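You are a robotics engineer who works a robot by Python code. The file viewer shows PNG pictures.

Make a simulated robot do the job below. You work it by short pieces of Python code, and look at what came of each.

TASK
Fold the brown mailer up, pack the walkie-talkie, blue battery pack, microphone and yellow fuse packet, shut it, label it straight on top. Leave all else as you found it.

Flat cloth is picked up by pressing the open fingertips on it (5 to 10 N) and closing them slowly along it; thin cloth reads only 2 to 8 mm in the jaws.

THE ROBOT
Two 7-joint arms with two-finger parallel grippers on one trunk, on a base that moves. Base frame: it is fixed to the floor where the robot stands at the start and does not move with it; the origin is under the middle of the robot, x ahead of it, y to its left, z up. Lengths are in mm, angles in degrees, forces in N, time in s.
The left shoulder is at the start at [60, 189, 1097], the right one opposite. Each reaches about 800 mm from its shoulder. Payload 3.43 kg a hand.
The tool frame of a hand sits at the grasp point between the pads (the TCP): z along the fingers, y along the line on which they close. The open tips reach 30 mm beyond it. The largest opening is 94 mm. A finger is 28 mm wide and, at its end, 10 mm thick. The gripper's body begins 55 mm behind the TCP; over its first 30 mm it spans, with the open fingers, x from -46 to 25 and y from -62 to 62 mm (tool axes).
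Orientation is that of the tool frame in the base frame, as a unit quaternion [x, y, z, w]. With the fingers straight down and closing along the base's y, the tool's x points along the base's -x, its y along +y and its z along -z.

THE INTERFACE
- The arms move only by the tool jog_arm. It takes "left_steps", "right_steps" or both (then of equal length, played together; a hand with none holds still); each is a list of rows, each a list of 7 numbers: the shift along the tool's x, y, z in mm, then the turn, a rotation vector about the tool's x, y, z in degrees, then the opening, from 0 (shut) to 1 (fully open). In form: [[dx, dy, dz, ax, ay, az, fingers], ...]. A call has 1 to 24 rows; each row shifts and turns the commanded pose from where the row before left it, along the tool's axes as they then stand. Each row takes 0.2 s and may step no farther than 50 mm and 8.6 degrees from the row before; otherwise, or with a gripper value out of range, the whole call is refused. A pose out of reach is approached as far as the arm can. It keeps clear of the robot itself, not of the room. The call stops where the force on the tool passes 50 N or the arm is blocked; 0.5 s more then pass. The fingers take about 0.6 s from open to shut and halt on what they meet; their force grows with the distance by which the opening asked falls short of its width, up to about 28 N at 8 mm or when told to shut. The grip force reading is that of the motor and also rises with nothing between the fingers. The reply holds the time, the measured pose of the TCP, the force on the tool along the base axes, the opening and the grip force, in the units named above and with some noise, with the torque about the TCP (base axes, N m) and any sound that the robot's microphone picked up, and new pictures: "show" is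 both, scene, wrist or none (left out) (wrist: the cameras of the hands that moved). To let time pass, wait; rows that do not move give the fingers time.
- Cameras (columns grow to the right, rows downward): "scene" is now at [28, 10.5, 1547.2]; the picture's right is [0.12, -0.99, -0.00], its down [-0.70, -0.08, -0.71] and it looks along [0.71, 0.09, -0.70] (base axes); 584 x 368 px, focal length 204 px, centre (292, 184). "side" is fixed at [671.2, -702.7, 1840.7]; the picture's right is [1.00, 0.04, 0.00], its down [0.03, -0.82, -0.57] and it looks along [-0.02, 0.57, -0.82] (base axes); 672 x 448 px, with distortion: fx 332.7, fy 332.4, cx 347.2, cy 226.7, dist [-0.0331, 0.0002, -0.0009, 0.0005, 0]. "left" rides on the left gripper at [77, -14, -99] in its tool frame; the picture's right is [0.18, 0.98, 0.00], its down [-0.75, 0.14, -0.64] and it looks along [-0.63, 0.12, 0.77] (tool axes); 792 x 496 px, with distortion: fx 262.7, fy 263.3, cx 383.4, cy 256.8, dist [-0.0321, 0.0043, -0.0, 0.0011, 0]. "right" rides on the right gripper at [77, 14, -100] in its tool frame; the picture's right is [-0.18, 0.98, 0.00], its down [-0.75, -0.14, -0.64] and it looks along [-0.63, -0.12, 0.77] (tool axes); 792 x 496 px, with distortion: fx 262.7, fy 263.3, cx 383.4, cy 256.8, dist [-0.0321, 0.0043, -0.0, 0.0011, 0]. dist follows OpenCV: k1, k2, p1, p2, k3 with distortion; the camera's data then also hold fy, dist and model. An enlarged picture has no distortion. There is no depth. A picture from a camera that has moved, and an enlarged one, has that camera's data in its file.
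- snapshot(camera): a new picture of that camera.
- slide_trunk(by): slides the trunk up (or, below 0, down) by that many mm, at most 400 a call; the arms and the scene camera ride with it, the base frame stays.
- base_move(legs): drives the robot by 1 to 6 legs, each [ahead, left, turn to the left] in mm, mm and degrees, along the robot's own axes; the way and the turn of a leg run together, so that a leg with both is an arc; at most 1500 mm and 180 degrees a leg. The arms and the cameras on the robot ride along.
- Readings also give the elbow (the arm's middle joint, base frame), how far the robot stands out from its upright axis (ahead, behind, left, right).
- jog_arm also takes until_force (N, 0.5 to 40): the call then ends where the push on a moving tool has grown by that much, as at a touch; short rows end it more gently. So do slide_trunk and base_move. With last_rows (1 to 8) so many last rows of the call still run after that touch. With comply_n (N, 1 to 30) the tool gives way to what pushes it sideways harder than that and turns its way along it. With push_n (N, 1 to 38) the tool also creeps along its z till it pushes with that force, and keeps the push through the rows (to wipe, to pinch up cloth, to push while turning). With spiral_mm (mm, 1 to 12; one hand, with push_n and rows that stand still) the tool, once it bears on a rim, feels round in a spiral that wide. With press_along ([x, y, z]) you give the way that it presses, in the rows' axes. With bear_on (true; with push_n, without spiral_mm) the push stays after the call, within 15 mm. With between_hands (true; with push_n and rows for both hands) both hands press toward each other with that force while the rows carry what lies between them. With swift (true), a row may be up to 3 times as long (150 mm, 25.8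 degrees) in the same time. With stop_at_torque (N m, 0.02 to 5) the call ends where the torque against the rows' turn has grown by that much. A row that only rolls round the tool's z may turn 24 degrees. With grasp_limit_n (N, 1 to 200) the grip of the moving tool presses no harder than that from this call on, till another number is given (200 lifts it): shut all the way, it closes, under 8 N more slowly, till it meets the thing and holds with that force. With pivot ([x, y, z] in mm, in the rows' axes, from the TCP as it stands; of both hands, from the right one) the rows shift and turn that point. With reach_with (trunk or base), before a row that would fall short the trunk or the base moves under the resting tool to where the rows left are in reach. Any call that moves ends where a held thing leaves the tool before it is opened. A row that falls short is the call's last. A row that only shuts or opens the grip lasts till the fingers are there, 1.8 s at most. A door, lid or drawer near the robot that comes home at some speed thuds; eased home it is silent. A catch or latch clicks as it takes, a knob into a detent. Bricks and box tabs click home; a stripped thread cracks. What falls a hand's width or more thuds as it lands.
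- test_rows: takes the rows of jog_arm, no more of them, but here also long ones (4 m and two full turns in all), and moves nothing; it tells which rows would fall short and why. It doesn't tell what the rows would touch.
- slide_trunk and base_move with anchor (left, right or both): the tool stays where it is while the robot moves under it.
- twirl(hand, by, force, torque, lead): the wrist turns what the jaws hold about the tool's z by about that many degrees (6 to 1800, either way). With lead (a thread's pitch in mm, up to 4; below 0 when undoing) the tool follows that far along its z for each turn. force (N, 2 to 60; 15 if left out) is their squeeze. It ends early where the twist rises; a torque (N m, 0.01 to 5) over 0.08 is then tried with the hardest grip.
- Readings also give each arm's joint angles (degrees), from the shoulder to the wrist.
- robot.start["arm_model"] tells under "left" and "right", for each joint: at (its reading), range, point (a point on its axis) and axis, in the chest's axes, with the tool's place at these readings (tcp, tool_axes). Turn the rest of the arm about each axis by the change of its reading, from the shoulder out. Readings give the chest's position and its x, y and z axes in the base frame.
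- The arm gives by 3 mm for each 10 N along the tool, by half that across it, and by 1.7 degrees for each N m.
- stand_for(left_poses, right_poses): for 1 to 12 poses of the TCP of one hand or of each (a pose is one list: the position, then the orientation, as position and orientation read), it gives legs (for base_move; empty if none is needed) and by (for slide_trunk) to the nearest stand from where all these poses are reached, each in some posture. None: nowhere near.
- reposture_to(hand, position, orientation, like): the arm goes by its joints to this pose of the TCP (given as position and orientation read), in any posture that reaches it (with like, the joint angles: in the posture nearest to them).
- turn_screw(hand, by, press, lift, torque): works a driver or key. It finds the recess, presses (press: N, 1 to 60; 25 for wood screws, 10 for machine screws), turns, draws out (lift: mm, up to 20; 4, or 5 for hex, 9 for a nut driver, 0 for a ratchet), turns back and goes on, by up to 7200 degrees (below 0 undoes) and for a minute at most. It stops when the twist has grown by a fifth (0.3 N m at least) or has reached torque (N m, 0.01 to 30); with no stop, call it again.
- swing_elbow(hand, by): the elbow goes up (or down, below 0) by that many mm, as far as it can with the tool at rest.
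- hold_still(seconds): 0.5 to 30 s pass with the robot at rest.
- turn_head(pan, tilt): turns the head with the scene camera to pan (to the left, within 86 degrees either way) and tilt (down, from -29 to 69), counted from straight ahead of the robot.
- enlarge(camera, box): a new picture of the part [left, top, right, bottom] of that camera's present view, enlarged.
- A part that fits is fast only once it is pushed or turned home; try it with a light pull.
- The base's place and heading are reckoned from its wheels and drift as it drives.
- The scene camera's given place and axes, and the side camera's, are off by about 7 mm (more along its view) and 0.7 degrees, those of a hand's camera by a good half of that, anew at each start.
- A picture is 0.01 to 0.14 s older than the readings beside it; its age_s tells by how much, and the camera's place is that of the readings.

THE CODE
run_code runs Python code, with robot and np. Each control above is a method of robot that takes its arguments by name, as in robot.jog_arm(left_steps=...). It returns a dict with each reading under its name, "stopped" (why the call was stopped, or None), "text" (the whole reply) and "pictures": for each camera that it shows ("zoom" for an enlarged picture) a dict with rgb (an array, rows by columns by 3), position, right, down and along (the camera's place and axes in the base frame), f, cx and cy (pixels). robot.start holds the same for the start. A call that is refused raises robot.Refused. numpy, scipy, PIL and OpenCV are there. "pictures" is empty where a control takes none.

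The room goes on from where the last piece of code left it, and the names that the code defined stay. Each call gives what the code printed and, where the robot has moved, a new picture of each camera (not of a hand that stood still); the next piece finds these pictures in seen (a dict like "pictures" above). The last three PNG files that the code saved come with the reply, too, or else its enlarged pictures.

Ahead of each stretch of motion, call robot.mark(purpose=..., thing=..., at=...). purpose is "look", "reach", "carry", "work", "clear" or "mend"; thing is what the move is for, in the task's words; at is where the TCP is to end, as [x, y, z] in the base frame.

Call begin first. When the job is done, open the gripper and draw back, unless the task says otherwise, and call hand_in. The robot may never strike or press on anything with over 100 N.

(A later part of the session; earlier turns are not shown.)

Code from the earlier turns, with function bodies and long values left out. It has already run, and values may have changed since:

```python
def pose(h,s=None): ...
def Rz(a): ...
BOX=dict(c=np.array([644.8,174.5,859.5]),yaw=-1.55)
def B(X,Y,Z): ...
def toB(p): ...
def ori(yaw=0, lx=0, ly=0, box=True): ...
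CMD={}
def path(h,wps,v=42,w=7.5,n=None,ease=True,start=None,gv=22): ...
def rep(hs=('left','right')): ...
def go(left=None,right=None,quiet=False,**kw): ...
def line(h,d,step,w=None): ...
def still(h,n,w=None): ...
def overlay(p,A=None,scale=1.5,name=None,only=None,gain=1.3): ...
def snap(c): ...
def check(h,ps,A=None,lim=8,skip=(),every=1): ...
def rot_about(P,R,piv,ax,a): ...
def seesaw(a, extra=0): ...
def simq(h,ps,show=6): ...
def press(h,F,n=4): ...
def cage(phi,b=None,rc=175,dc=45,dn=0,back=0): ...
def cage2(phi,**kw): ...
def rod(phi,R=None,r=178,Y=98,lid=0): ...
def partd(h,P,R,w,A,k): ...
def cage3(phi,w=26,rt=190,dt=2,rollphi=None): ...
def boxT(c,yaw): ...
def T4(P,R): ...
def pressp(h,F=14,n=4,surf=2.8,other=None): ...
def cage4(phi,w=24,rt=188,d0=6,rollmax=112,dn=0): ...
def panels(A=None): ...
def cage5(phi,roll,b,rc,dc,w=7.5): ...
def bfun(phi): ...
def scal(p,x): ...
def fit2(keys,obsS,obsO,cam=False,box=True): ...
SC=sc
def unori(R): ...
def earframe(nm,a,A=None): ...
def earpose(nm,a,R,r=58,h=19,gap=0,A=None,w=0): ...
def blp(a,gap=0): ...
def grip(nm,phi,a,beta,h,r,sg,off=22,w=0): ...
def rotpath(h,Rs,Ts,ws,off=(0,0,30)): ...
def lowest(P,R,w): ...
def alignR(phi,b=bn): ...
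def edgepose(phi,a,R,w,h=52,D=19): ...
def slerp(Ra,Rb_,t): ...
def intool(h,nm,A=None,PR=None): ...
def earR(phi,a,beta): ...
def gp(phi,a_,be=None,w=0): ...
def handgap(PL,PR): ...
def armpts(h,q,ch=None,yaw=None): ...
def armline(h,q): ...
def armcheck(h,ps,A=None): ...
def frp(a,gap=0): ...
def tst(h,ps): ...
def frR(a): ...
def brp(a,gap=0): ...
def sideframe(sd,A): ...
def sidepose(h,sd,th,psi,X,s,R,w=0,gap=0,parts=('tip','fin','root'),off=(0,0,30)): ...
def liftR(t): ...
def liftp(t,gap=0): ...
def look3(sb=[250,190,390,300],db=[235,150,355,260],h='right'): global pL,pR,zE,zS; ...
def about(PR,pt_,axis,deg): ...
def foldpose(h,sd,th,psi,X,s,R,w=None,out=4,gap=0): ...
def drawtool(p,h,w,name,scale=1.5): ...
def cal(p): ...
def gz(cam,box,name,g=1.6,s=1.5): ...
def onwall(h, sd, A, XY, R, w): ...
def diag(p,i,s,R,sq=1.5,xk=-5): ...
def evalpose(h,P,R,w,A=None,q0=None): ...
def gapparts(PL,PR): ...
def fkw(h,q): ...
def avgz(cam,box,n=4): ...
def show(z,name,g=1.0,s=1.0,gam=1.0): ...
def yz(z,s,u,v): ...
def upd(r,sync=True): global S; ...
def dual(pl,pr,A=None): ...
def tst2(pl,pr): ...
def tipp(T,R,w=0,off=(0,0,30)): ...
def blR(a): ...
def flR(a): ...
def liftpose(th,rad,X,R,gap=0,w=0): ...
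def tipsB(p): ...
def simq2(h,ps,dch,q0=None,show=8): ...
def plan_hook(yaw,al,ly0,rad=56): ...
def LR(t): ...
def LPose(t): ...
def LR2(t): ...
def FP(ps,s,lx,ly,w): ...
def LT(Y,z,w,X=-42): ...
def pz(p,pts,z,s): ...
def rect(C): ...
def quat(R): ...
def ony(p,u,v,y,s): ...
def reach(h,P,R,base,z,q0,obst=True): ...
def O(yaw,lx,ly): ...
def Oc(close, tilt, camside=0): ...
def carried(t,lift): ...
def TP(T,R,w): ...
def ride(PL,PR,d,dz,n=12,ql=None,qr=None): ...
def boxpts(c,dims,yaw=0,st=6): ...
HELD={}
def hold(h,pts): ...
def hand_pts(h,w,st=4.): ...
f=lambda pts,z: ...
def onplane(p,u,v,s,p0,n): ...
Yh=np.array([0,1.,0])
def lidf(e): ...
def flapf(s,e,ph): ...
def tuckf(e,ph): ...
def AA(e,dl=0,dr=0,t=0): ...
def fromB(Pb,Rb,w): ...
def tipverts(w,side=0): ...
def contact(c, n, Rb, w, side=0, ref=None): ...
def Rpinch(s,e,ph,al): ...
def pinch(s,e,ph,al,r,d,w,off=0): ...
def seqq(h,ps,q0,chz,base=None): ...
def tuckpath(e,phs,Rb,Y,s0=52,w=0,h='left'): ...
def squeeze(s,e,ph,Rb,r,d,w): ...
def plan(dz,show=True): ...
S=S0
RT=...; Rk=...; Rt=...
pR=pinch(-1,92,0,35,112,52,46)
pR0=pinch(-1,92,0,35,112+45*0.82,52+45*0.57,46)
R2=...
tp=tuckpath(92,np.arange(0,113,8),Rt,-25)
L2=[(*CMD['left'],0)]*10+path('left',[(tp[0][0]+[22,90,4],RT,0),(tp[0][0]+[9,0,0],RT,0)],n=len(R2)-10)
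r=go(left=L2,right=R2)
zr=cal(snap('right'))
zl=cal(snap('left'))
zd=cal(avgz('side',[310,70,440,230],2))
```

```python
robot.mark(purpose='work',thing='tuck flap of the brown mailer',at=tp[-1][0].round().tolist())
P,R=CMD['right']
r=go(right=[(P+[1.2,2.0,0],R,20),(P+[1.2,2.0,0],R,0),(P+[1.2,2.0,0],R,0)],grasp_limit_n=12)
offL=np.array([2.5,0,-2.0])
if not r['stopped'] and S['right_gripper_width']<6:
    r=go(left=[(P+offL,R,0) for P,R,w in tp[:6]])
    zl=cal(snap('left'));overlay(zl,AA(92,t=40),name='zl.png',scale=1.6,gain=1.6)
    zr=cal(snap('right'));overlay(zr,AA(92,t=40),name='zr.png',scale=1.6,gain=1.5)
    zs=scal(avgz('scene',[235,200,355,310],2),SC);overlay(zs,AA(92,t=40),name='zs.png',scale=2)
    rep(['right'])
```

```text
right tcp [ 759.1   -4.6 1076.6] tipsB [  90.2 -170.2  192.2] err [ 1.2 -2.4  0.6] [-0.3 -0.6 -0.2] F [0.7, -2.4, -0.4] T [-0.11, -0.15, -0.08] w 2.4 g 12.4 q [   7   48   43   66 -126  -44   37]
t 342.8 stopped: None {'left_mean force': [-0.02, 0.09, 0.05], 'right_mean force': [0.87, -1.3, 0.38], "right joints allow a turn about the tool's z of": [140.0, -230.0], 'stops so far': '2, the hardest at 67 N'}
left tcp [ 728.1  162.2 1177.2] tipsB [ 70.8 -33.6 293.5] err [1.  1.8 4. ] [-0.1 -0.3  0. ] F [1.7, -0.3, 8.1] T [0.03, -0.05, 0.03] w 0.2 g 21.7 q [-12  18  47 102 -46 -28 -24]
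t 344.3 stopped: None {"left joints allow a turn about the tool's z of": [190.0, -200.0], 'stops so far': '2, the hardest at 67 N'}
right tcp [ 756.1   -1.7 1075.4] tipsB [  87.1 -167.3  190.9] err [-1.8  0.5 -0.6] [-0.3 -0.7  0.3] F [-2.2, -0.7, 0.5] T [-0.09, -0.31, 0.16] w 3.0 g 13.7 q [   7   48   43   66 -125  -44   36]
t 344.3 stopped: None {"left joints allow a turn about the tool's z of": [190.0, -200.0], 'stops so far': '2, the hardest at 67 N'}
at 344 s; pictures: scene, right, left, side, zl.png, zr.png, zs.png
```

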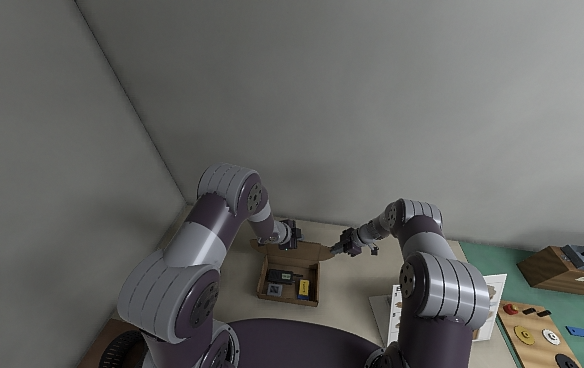

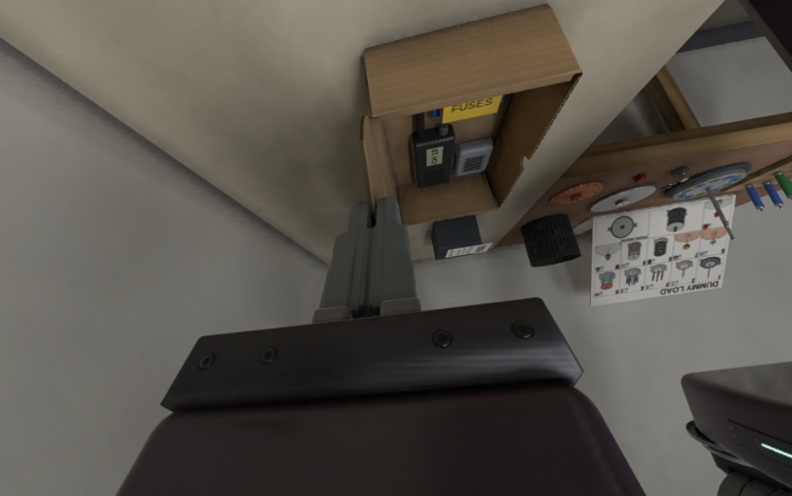

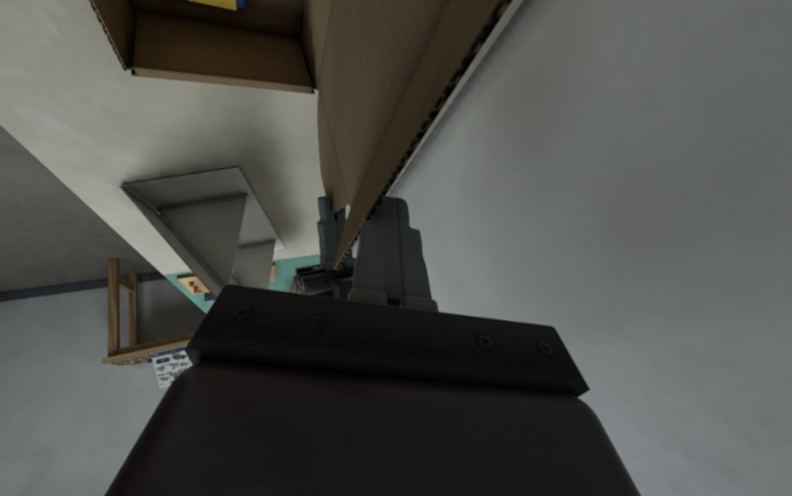

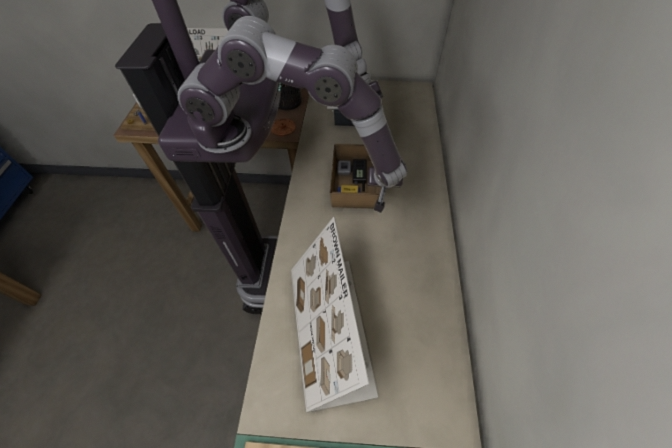

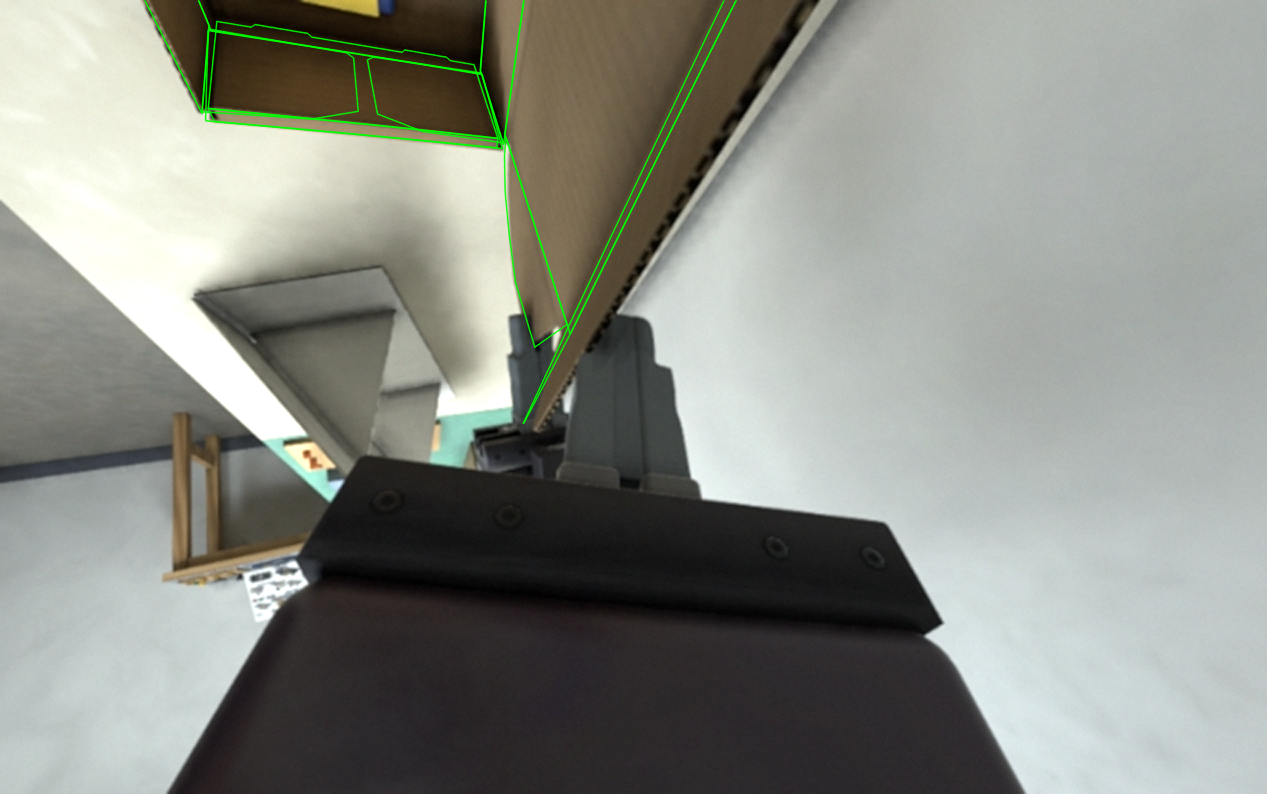

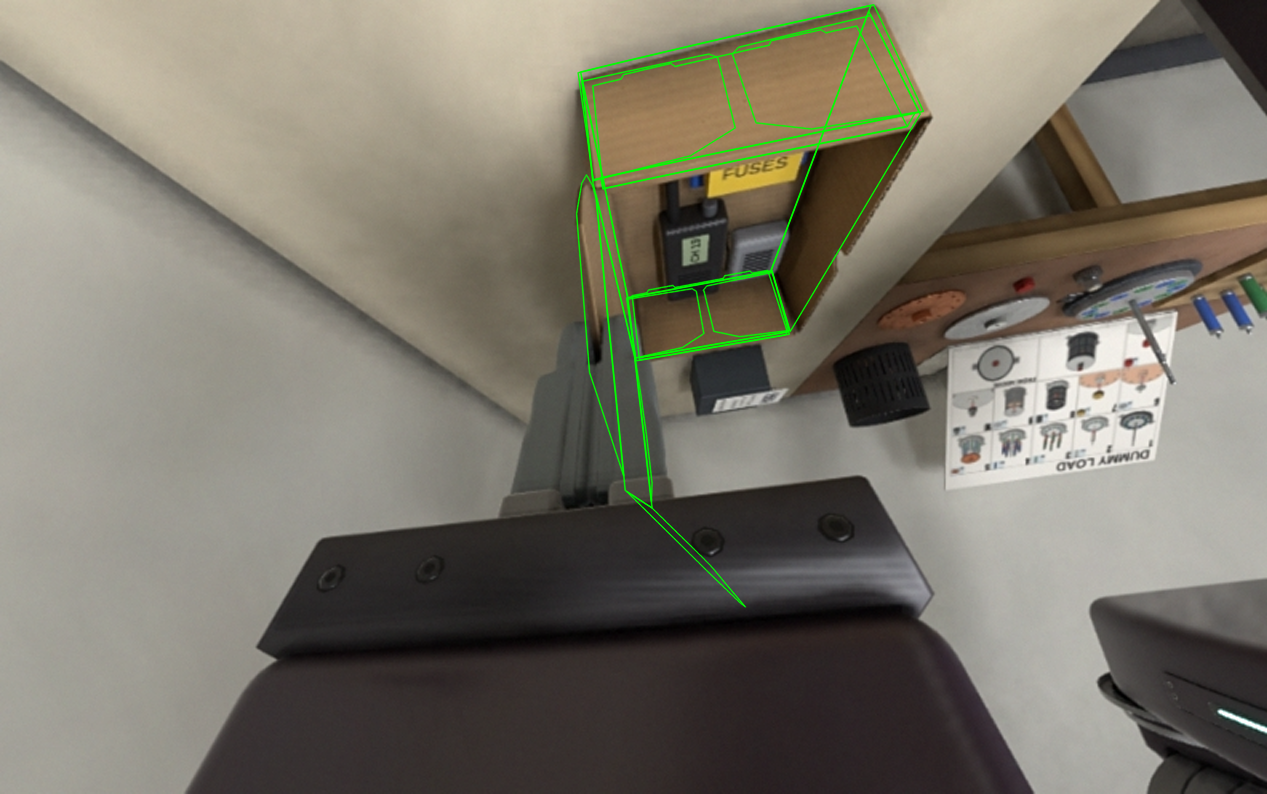

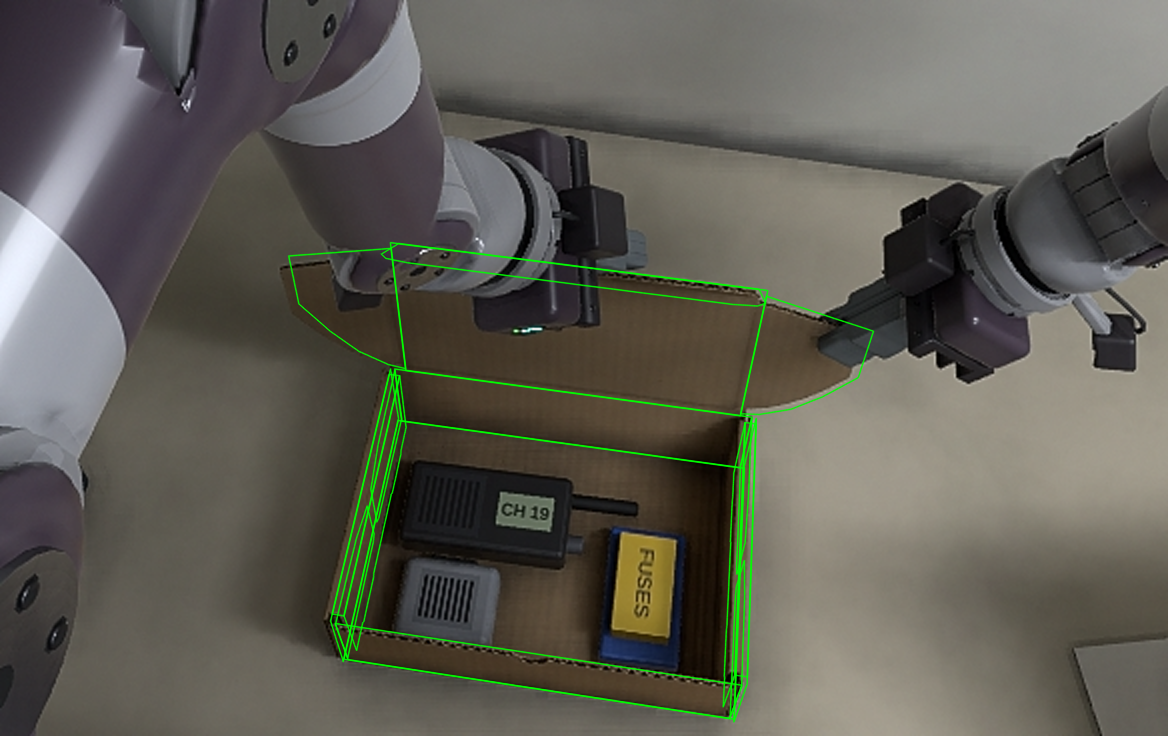

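```python
V=tipverts(0);ref=V[np.argmin((V@Rt.T)@np.array([0.5,0,0.85]))]
P,R=pose('left');c=toB(P+R@ref);o,_,_=tuckf(90,0);d=c-o;s0=np.hypot(d[0],d[2]);print(c,s0,np.degrees(np.arctan2(-d[0],d[2])))
ph0=np.degrees(np.arctan2(-d[0],d[2]))+1.5
def tuckarc(e,phs,s):
    out=[]
    for ph,ss in zip(phs,s):
        o,a,n=tuckf(e,ph);out.append(fromB(contact(o+ss*a+c[1]*Yh,n,Rt,0,0,ref),Rt,0))
    return out
phs=np.linspace(ph0,118,12)[1:];ta=tuckarc(90.5,phs,np.full(11,s0+0.5))
offL=np.array([0,-1.5,-2.0]);ta=[(P+offL,R,0) for P,R,w in ta]
print((ta[0][0]-CMD['left'][0]).round(1));check('left',ta,[AA(90.5,t=p) for p in phs],lim=25)
r=go(left=ta);rep(['right'])
zl=cal(snap('left'));overlay(zl,AA(91,t=115),name='zl.png',scale=1.6,gain=1.6)
zr=cal(snap('right'));overlay(zr,AA(91,t=115),name='zr.png',scale=1.6,gain=1.5)
zs=scal(avgz('scene',[235,200,355,310],2),SC);overlay(zs,AA(91,t=115),name='zs.png',scale=2)
```

```text
[ 61.8 -23.2 283.1] 48.81461659556727 26.425319759604637
[-3.3  0.3 -0.8]
left 11 rows; near: {'tuck': (-1.4, 'tip-', 1)}
left tcp [ 706.   160.9 1116.7] tipsB [ 48.8 -35.1 233. ] err [-0.2  0.   5.2] [-0.1 -0.3  0. ] F [1.1, 0.7, 4.7] T [0.01, -0.09, 0.0] w 0.2 g 22.1 q [-13  24  57  96 -36 -34 -36]
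t 346.8 stopped: None {"left joints allow a turn about the tool's z of": [160.0, -210.0], 'stops so far': '2, the hardest at 67 N'}
right tcp [ 758.    -2.2 1076. ] tipsB [  89.  -167.7  191.6] err [0.1 0.  0. ] [-0.1 -0.6  0. ] F [-1.2, 1.1, 1.3] T [-0.01, -0.22, 0.06] w 3.0 g 9.8 q [   7   48   43   66 -126  -44   37]
t 346.8 stopped: None {"left joints allow a turn about the tool's z of": [160.0, -210.0], 'stops so far': '2, the hardest at 67 N'}
at 347 s; pictures: scene, left, side, zl.png, zr.png, zs.png
```

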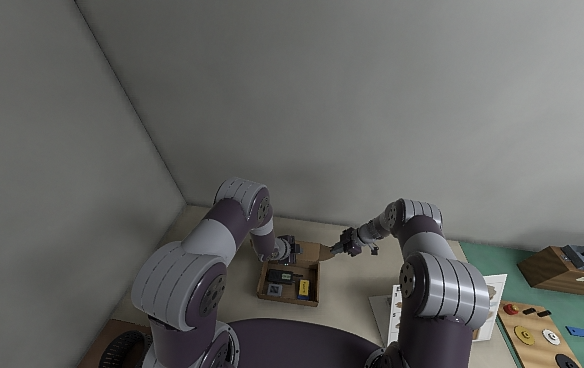

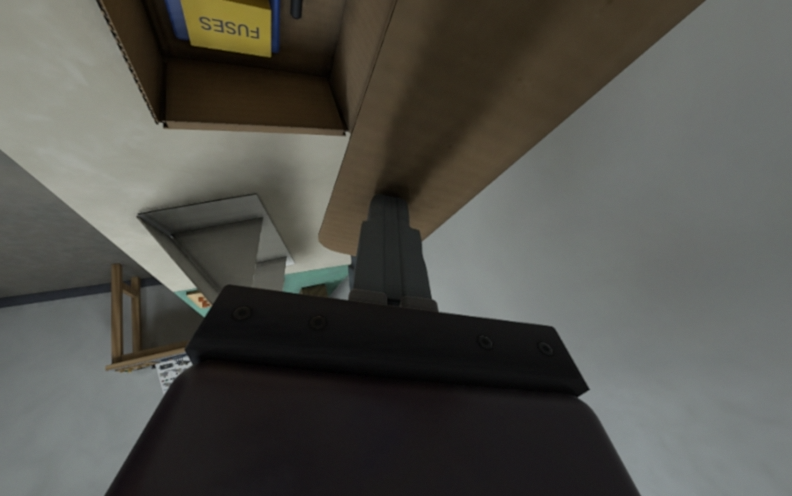

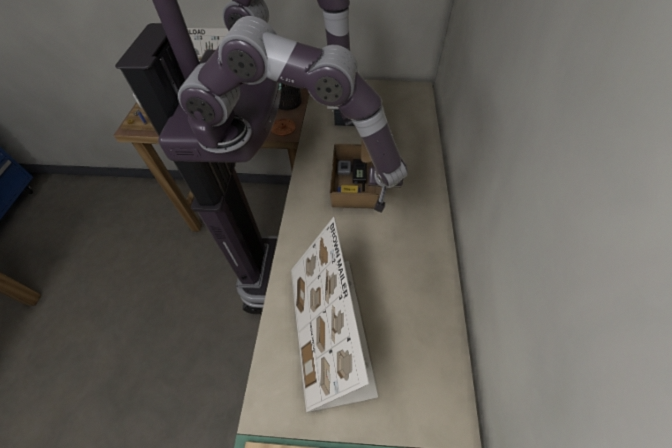

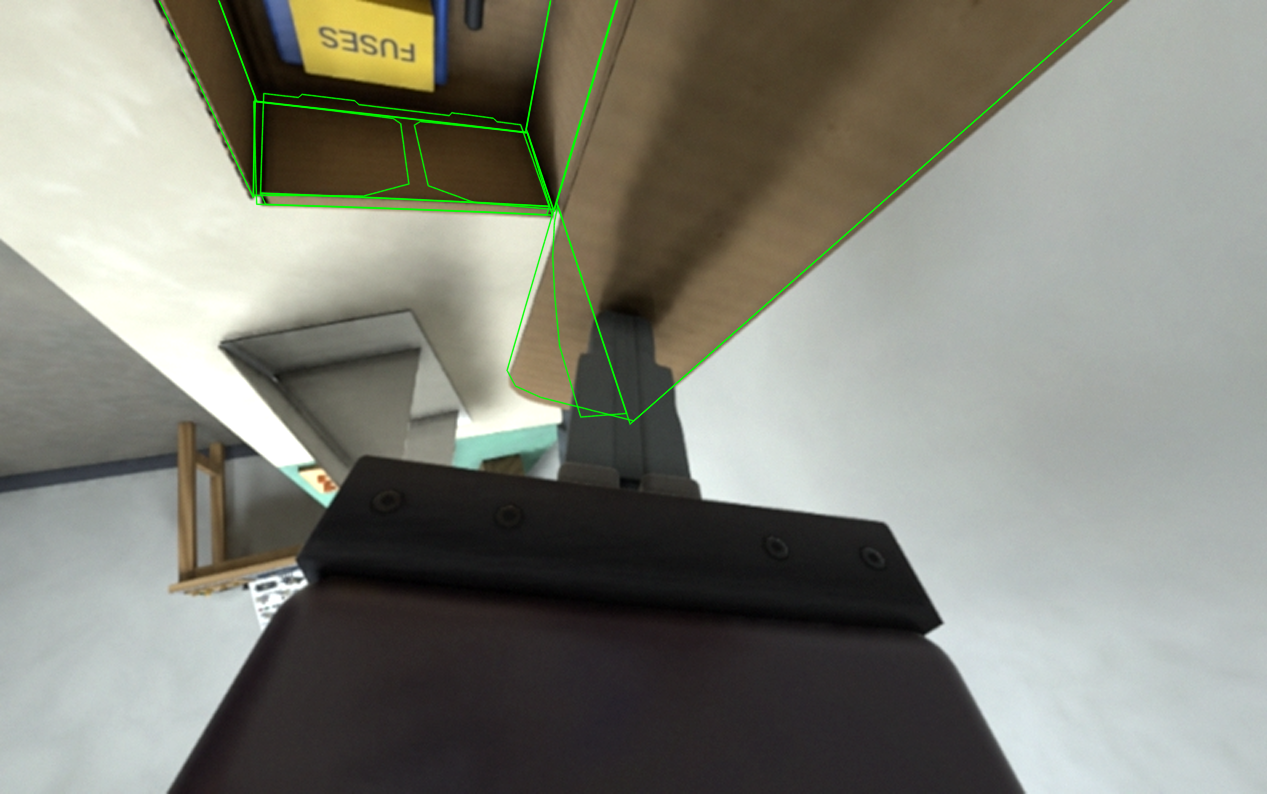

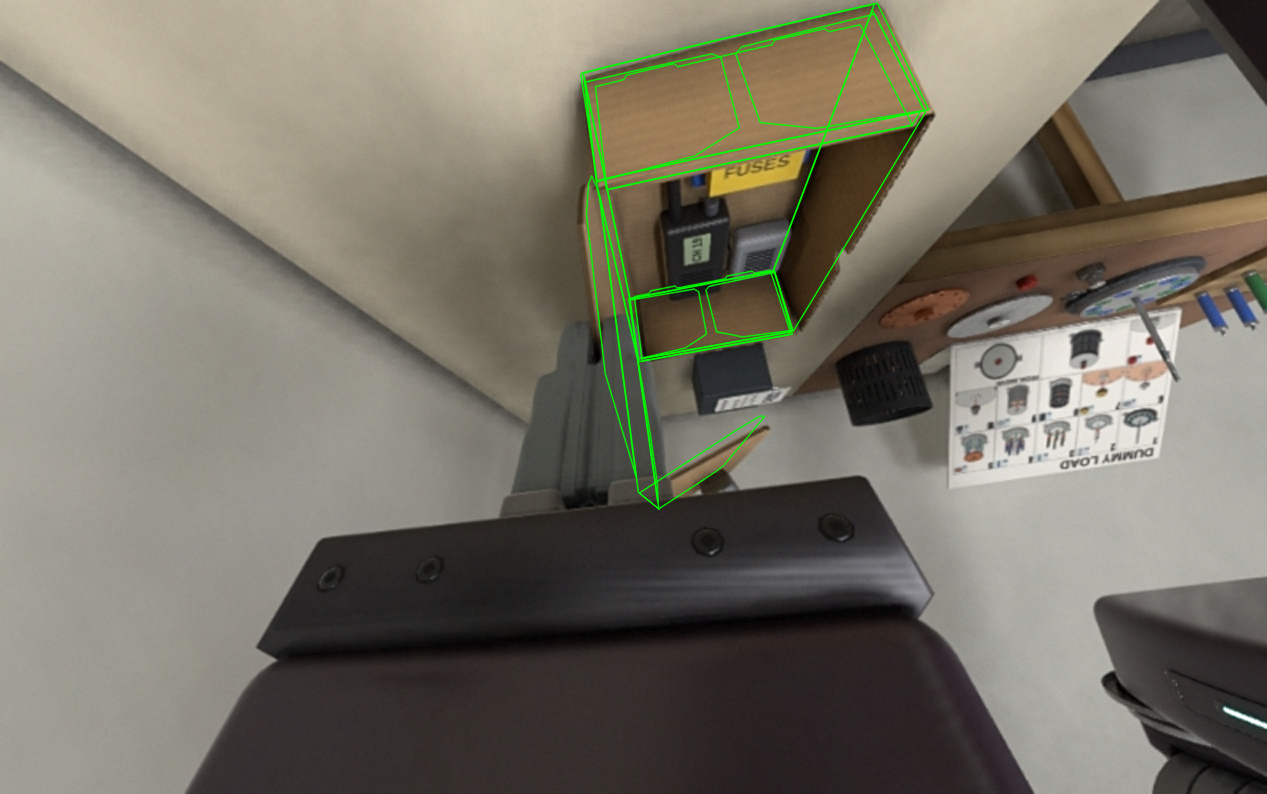

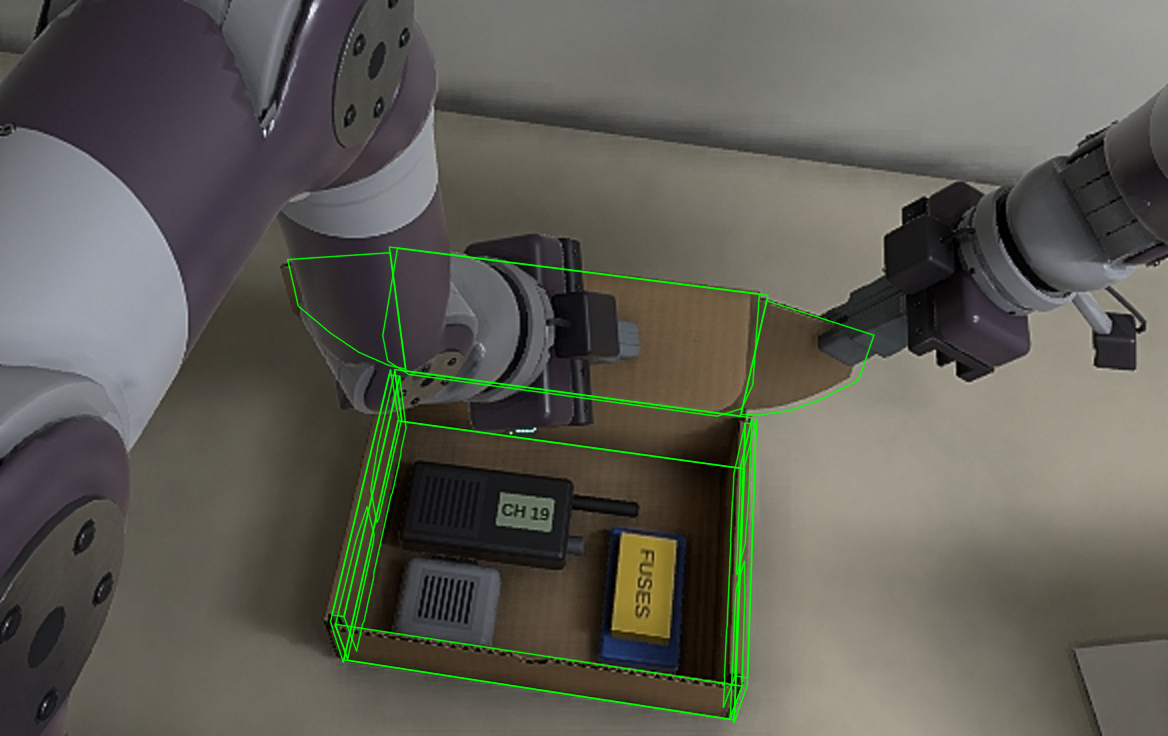

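```python
back=[(P+[0,0,0],R,0) for P,R,w in tuckarc(90.5,[104,88,72,56],np.full(4,s0+0.5))]
pL=pinch(1,91.5,0,35,112,52,46);pL0=pinch(1,91.5,0,35,112+45*0.82,52+45*0.57,46)
L4=path('left',[(back[-1][0]+[10,40,20],RT,0),TP(B(72,140,292),ori(-90,-12,33),0),pL0,pL],start=back[-1],gv=200)
L4=[(P,R,0 if i<3 else 46) for i,(P,R,w) in enumerate(L4)]
check('left',L4,AA(91.5,t=52),lim=20);simq('left',back+L4,5);print(tst('left',back+L4))
robot.mark(purpose='reach',thing='left dust flap of the brown mailer',at=pL[0].round().tolist())
r=go(left=back+L4);rep(['right'])
zl=cal(snap('left'));overlay(zl,AA(91.5,t=54),name='zl.png',scale=1.6,gain=1.6)
zr=cal(snap('right'));overlay(zr,AA(91.5,t=54),name='zr.png',scale=1.6,gain=1.5)
zs=scal(avgz('scene',[235,200,355,310],2),SC);overlay(zs,AA(91.5,t=54),name='zs.png',scale=2)
```

```text
left 10 rows; near: {'tuck': (-1.3, 'tip-', 3)}
    0 [-13  23  56  97 -37 -34 -35   0]
    3 [-12  18  51 103 -42 -30 -28   0]
    6 [  4  23  38 108 -72 -31 -14   0]
    10 [  24   52   15   89 -132  -47   26    0]
    13 [  23   66   12   77 -138  -51   32    0]
    max step [ 8.4 10.6  7.8 11.3 17.8  7.8 10.8] max err 0.0
every row is in reach
left tcp [ 760.7  370.  1076.5] tipsB [ 87.8 170.  192.2] err [1.3 0.4 0.5] [-0.2 -0.1 -0.2] F [0.6, 0.5, 0.0] T [0.02, -0.01, 0.02] w 45.9 g 0.0 q [  23   67   10   79 -138  -50   31]
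t 350.6 stopped: None {"left joints allow a turn about the tool's z of": [210.0, -140.0], 'stops so far': '2, the hardest at 67 N'}
right tcp [ 758.3   -2.2 1076.2] tipsB [  89.2 -167.8  191.8] err [0.4 0.  0.2] [-0.3 -0.2 -0.1] F [1.4, -1.4, 0.2] T [-0.03, -0.14, -0.07] w 2.3 g 10.7 q [   7   48   43   66 -126  -44   37]
t 350.6 stopped: None {"left joints allow a turn about the tool's z of": [210.0, -140.0], 'stops so far': '2, the hardest at 67 N'}
at 351 s; pictures: scene, left, side, zl.png, zr.png, zs.png
```

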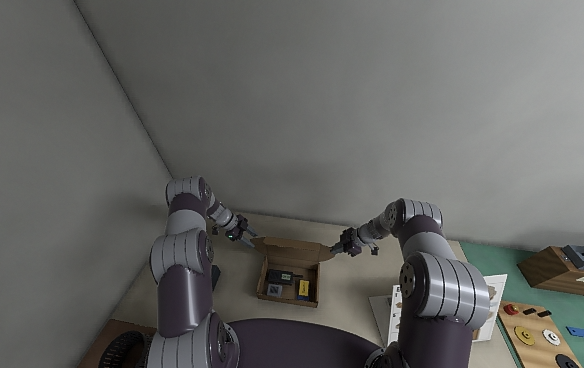

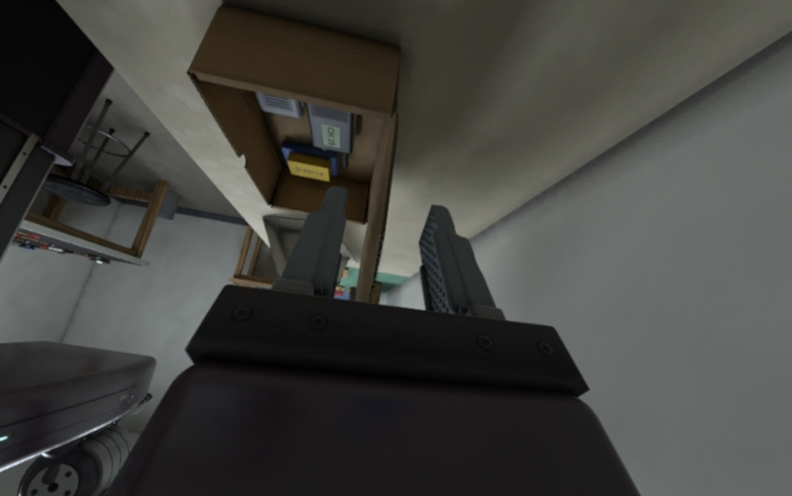

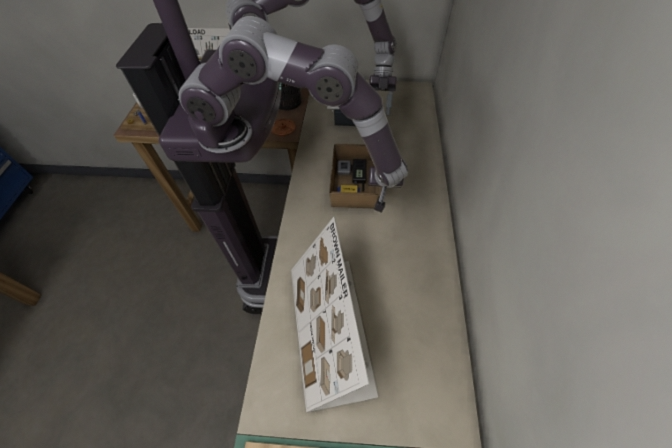

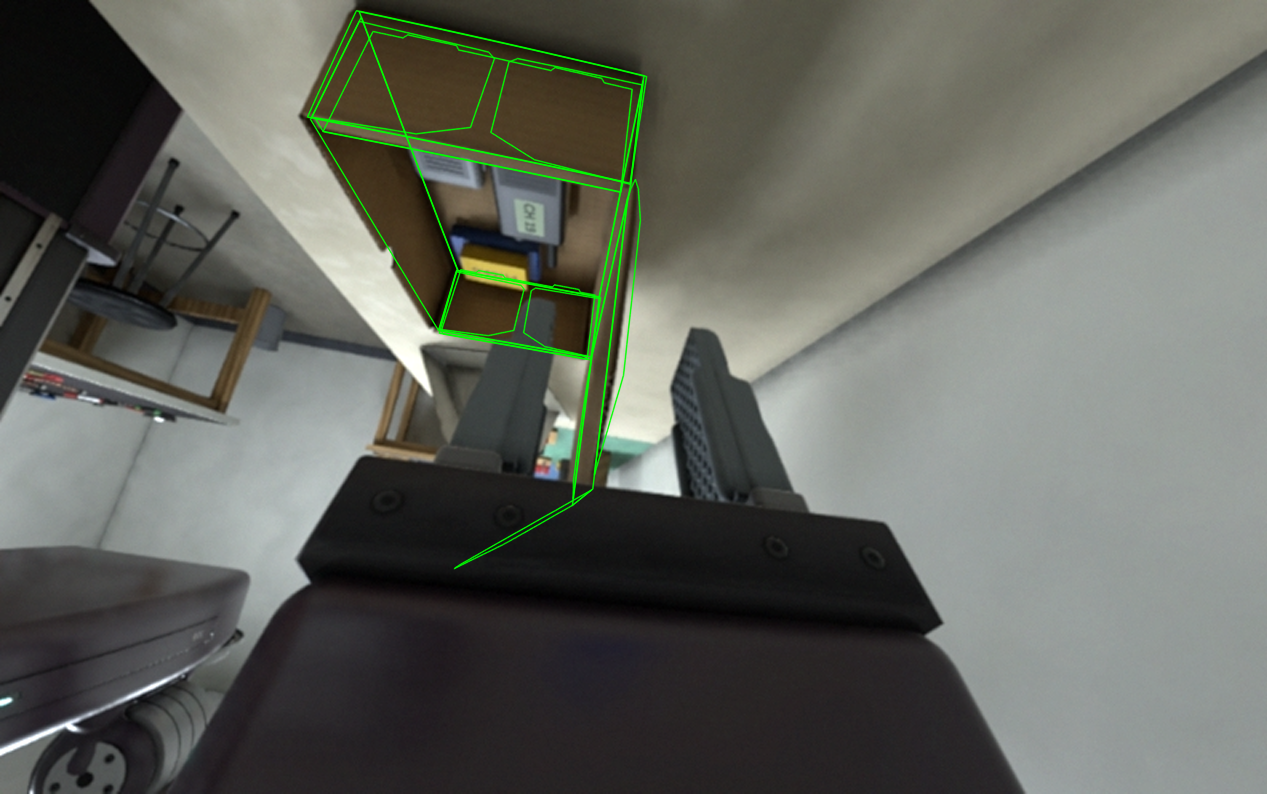

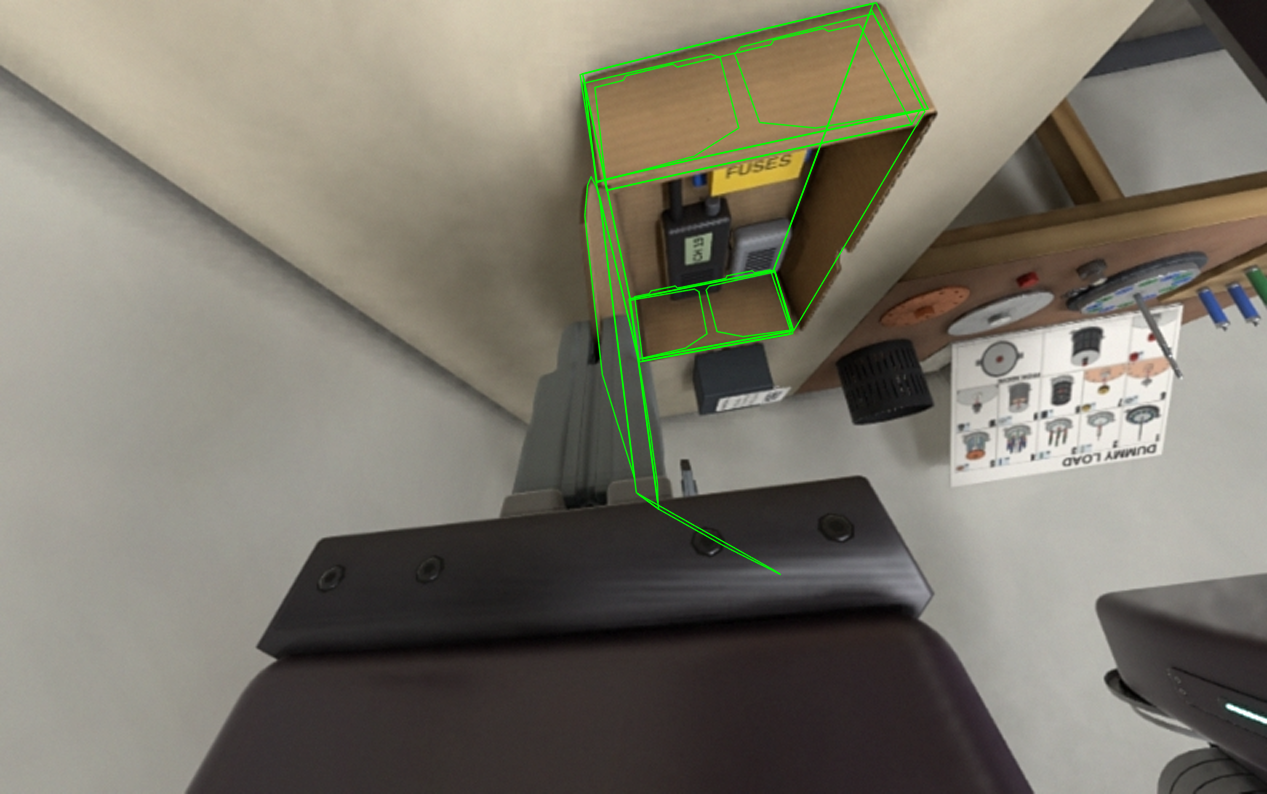

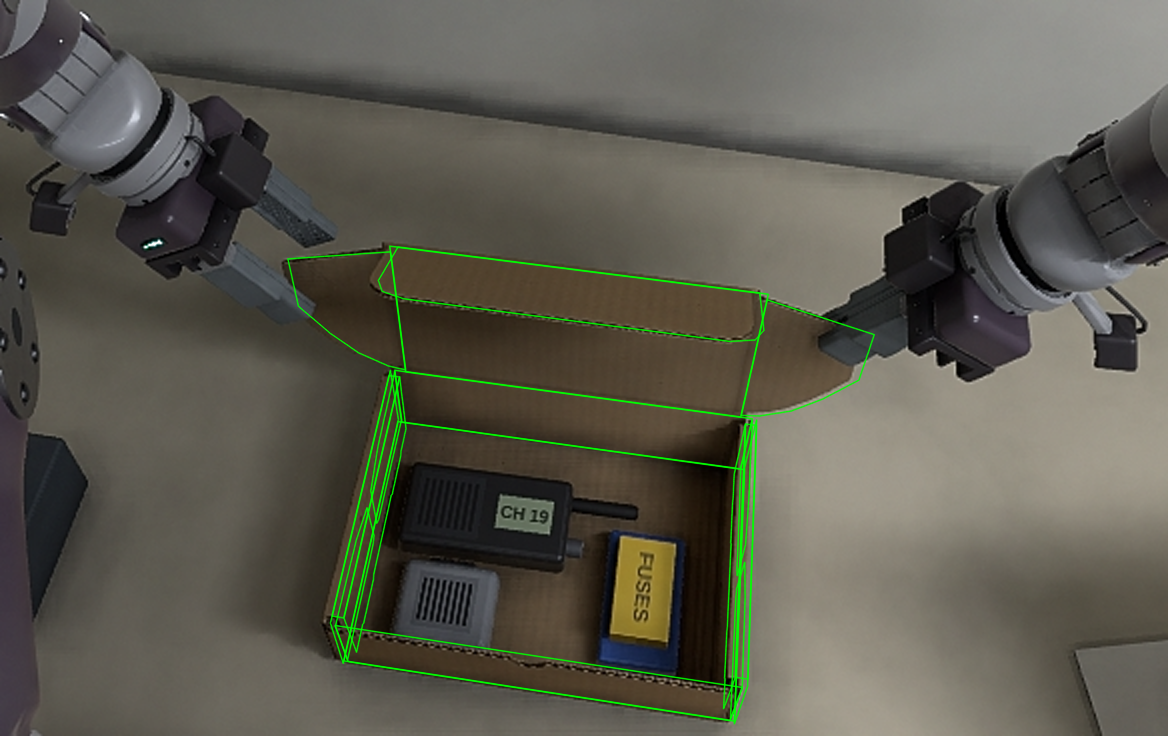

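```python
BOX['c']=np.array([669.0,184.0,859.8])
P,R=CMD['left']
robot.mark(purpose='work',thing='dust flaps of the brown mailer',at=pinch(1,84,50,35,112,52,0)[0].round().tolist())
r=go(left=[(P+[-3.5,0,0],R,20),(P+[-3.5,0,0],R,0)],grasp_limit_n=12)
def flapT(s,e,ph):
    o,ur,a,n=flapf(s,e,ph);M=np.stack([ur,a,np.cross(ur,a)],1);return B(*o),Rz(BOX['yaw'])@M
def ridef(h,s,a0,seqA,w):
    o0,M0=flapT(s,*a0);P,R=CMD[h];out=[]
    for a in seqA:
        o,M=flapT(s,*a);D=M@M0.T;out.append((o+D@(P-o0),D@R,w))
    return out
ts=np.array([0.06,0.18,0.32,0.46,0.60,0.74,0.86,0.95,1.0])
brL=ridef('left',1,(91.5,1),[(91.5-8*t,1+51*t) for t in ts],0);brR=ridef('right',-1,(91.5,0),[(91.5-8*t,52*t) for t in ts],0)
Ab=[AA(91.5-8*t,52*t,52*t,54) for t in ts]
check('left',brL,Ab,lim=25,skip=('dl',));check('right',brR,Ab,lim=25,skip=('dr',));print(tst2(brL,brR));simq('left',brL,3);simq('right',brR,3)
```

```text
left tcp [ 755.8  372.1 1076.1] tipsB [ 84.3 171.8 191.7] err [-0.1  2.5  0.1] [-0.1 -0.3  0.1] F [2.0, 0.3, -0.3] T [-0.08, -0.09, 0.1] w 2.1 g 21.3 q [  23   66   11   80 -137  -49   30]
t 353.1 stopped: None {"left joints allow a turn about the tool's z of": [210.0, -140.0], 'stops so far': '2, the hardest at 67 N'}
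left 9 rows; near: {}
right 9 rows; near: {}
every row is in reach
    0 [  23   65   12   82 -134  -47   29    0]
    4 [ 27  48  34  95 -87 -37   0   0]
    8 [ 25  40  50  99 -51 -46 -18   0]
    max step [ 1.1  4.3  6.8  4.6 13.9  4.4  8.8] max err 0.0
    0 [   8   46   45   67 -122  -42   35    0]
    4 [  6  22  77  71 -74 -33  12   0]
    8 [ -4  11  94  72 -31 -37  -3   0]
    max step [ 2.8  6.3  8.9  2.6 14.2  3.8  6.4] max err 0.0
at 353 s; pictures: scene, left, side
```

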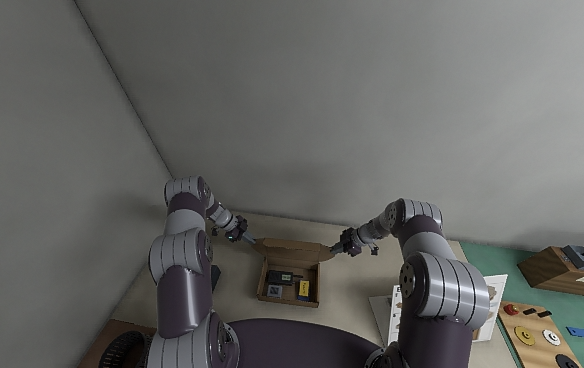

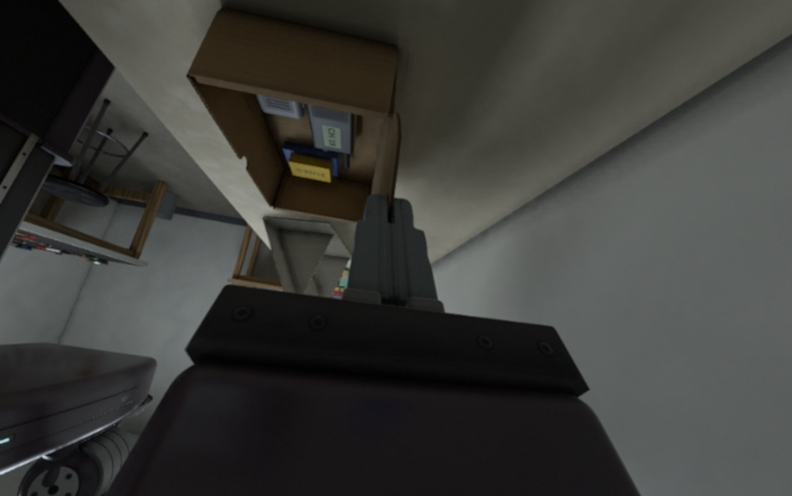

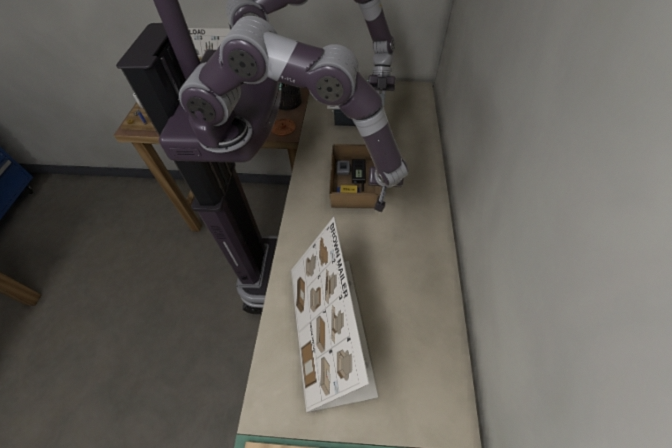

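```python
ts=np.array([0.04,0.12,0.22,0.32,0.42,0.52,0.62,0.72,0.82,0.91,0.97,1.0])
brL=ridef('left',1,(91.5,1),[(91.5-8*t,1+51*t) for t in ts],0);brR=ridef('right',-1,(91.5,0),[(91.5-8*t,52*t) for t in ts],0)
r=go(left=brL,right=brR)
A=AA(83.5,52,52,54)
zl=cal(snap('left'));overlay(zl,A,name='zl.png',scale=1.6,gain=1.6)
zr=cal(snap('right'));overlay(zr,A,name='zr.png',scale=1.6,gain=1.5)
zs=scal(avgz('scene',[235,200,355,310],2),SC);overlay(zs,A,name='zs.png',scale=2)
```

```text
left tcp [ 684.8  344.3 1069.6] tipsB [ 30.3 149.6 187. ] err [0.5 1.2 0.7] [-0.1 -0.2 -0. ] F [2.9, 1.1, 4.1] T [-0.06, -0.06, 0.06] w 2.5 g 12.0 q [ 25  41  48 100 -51 -46 -18]
right tcp [ 685.4   20.9 1070.1] tipsB [  34.2 -152.1  187.4] err [ 0.7 -0.7  0.6] [-0.1 -0.1  0.5] F [-0.8, -0.3, -0.4] T [0.07, -0.12, 0.17] w 2.2 g 10.6 q [ -4  15  88  76 -30 -40  -5]
t 356.1 stopped: None {"left joints allow a turn about the tool's z of": [180.0, -200.0], "right joints allow a turn about the tool's z of": [180.0, -170.0], 'stops so far': '2, the hardest at 67 N'}
at 356 s; pictures: scene, right, left, side, zl.png, zr.png, zs.png
```

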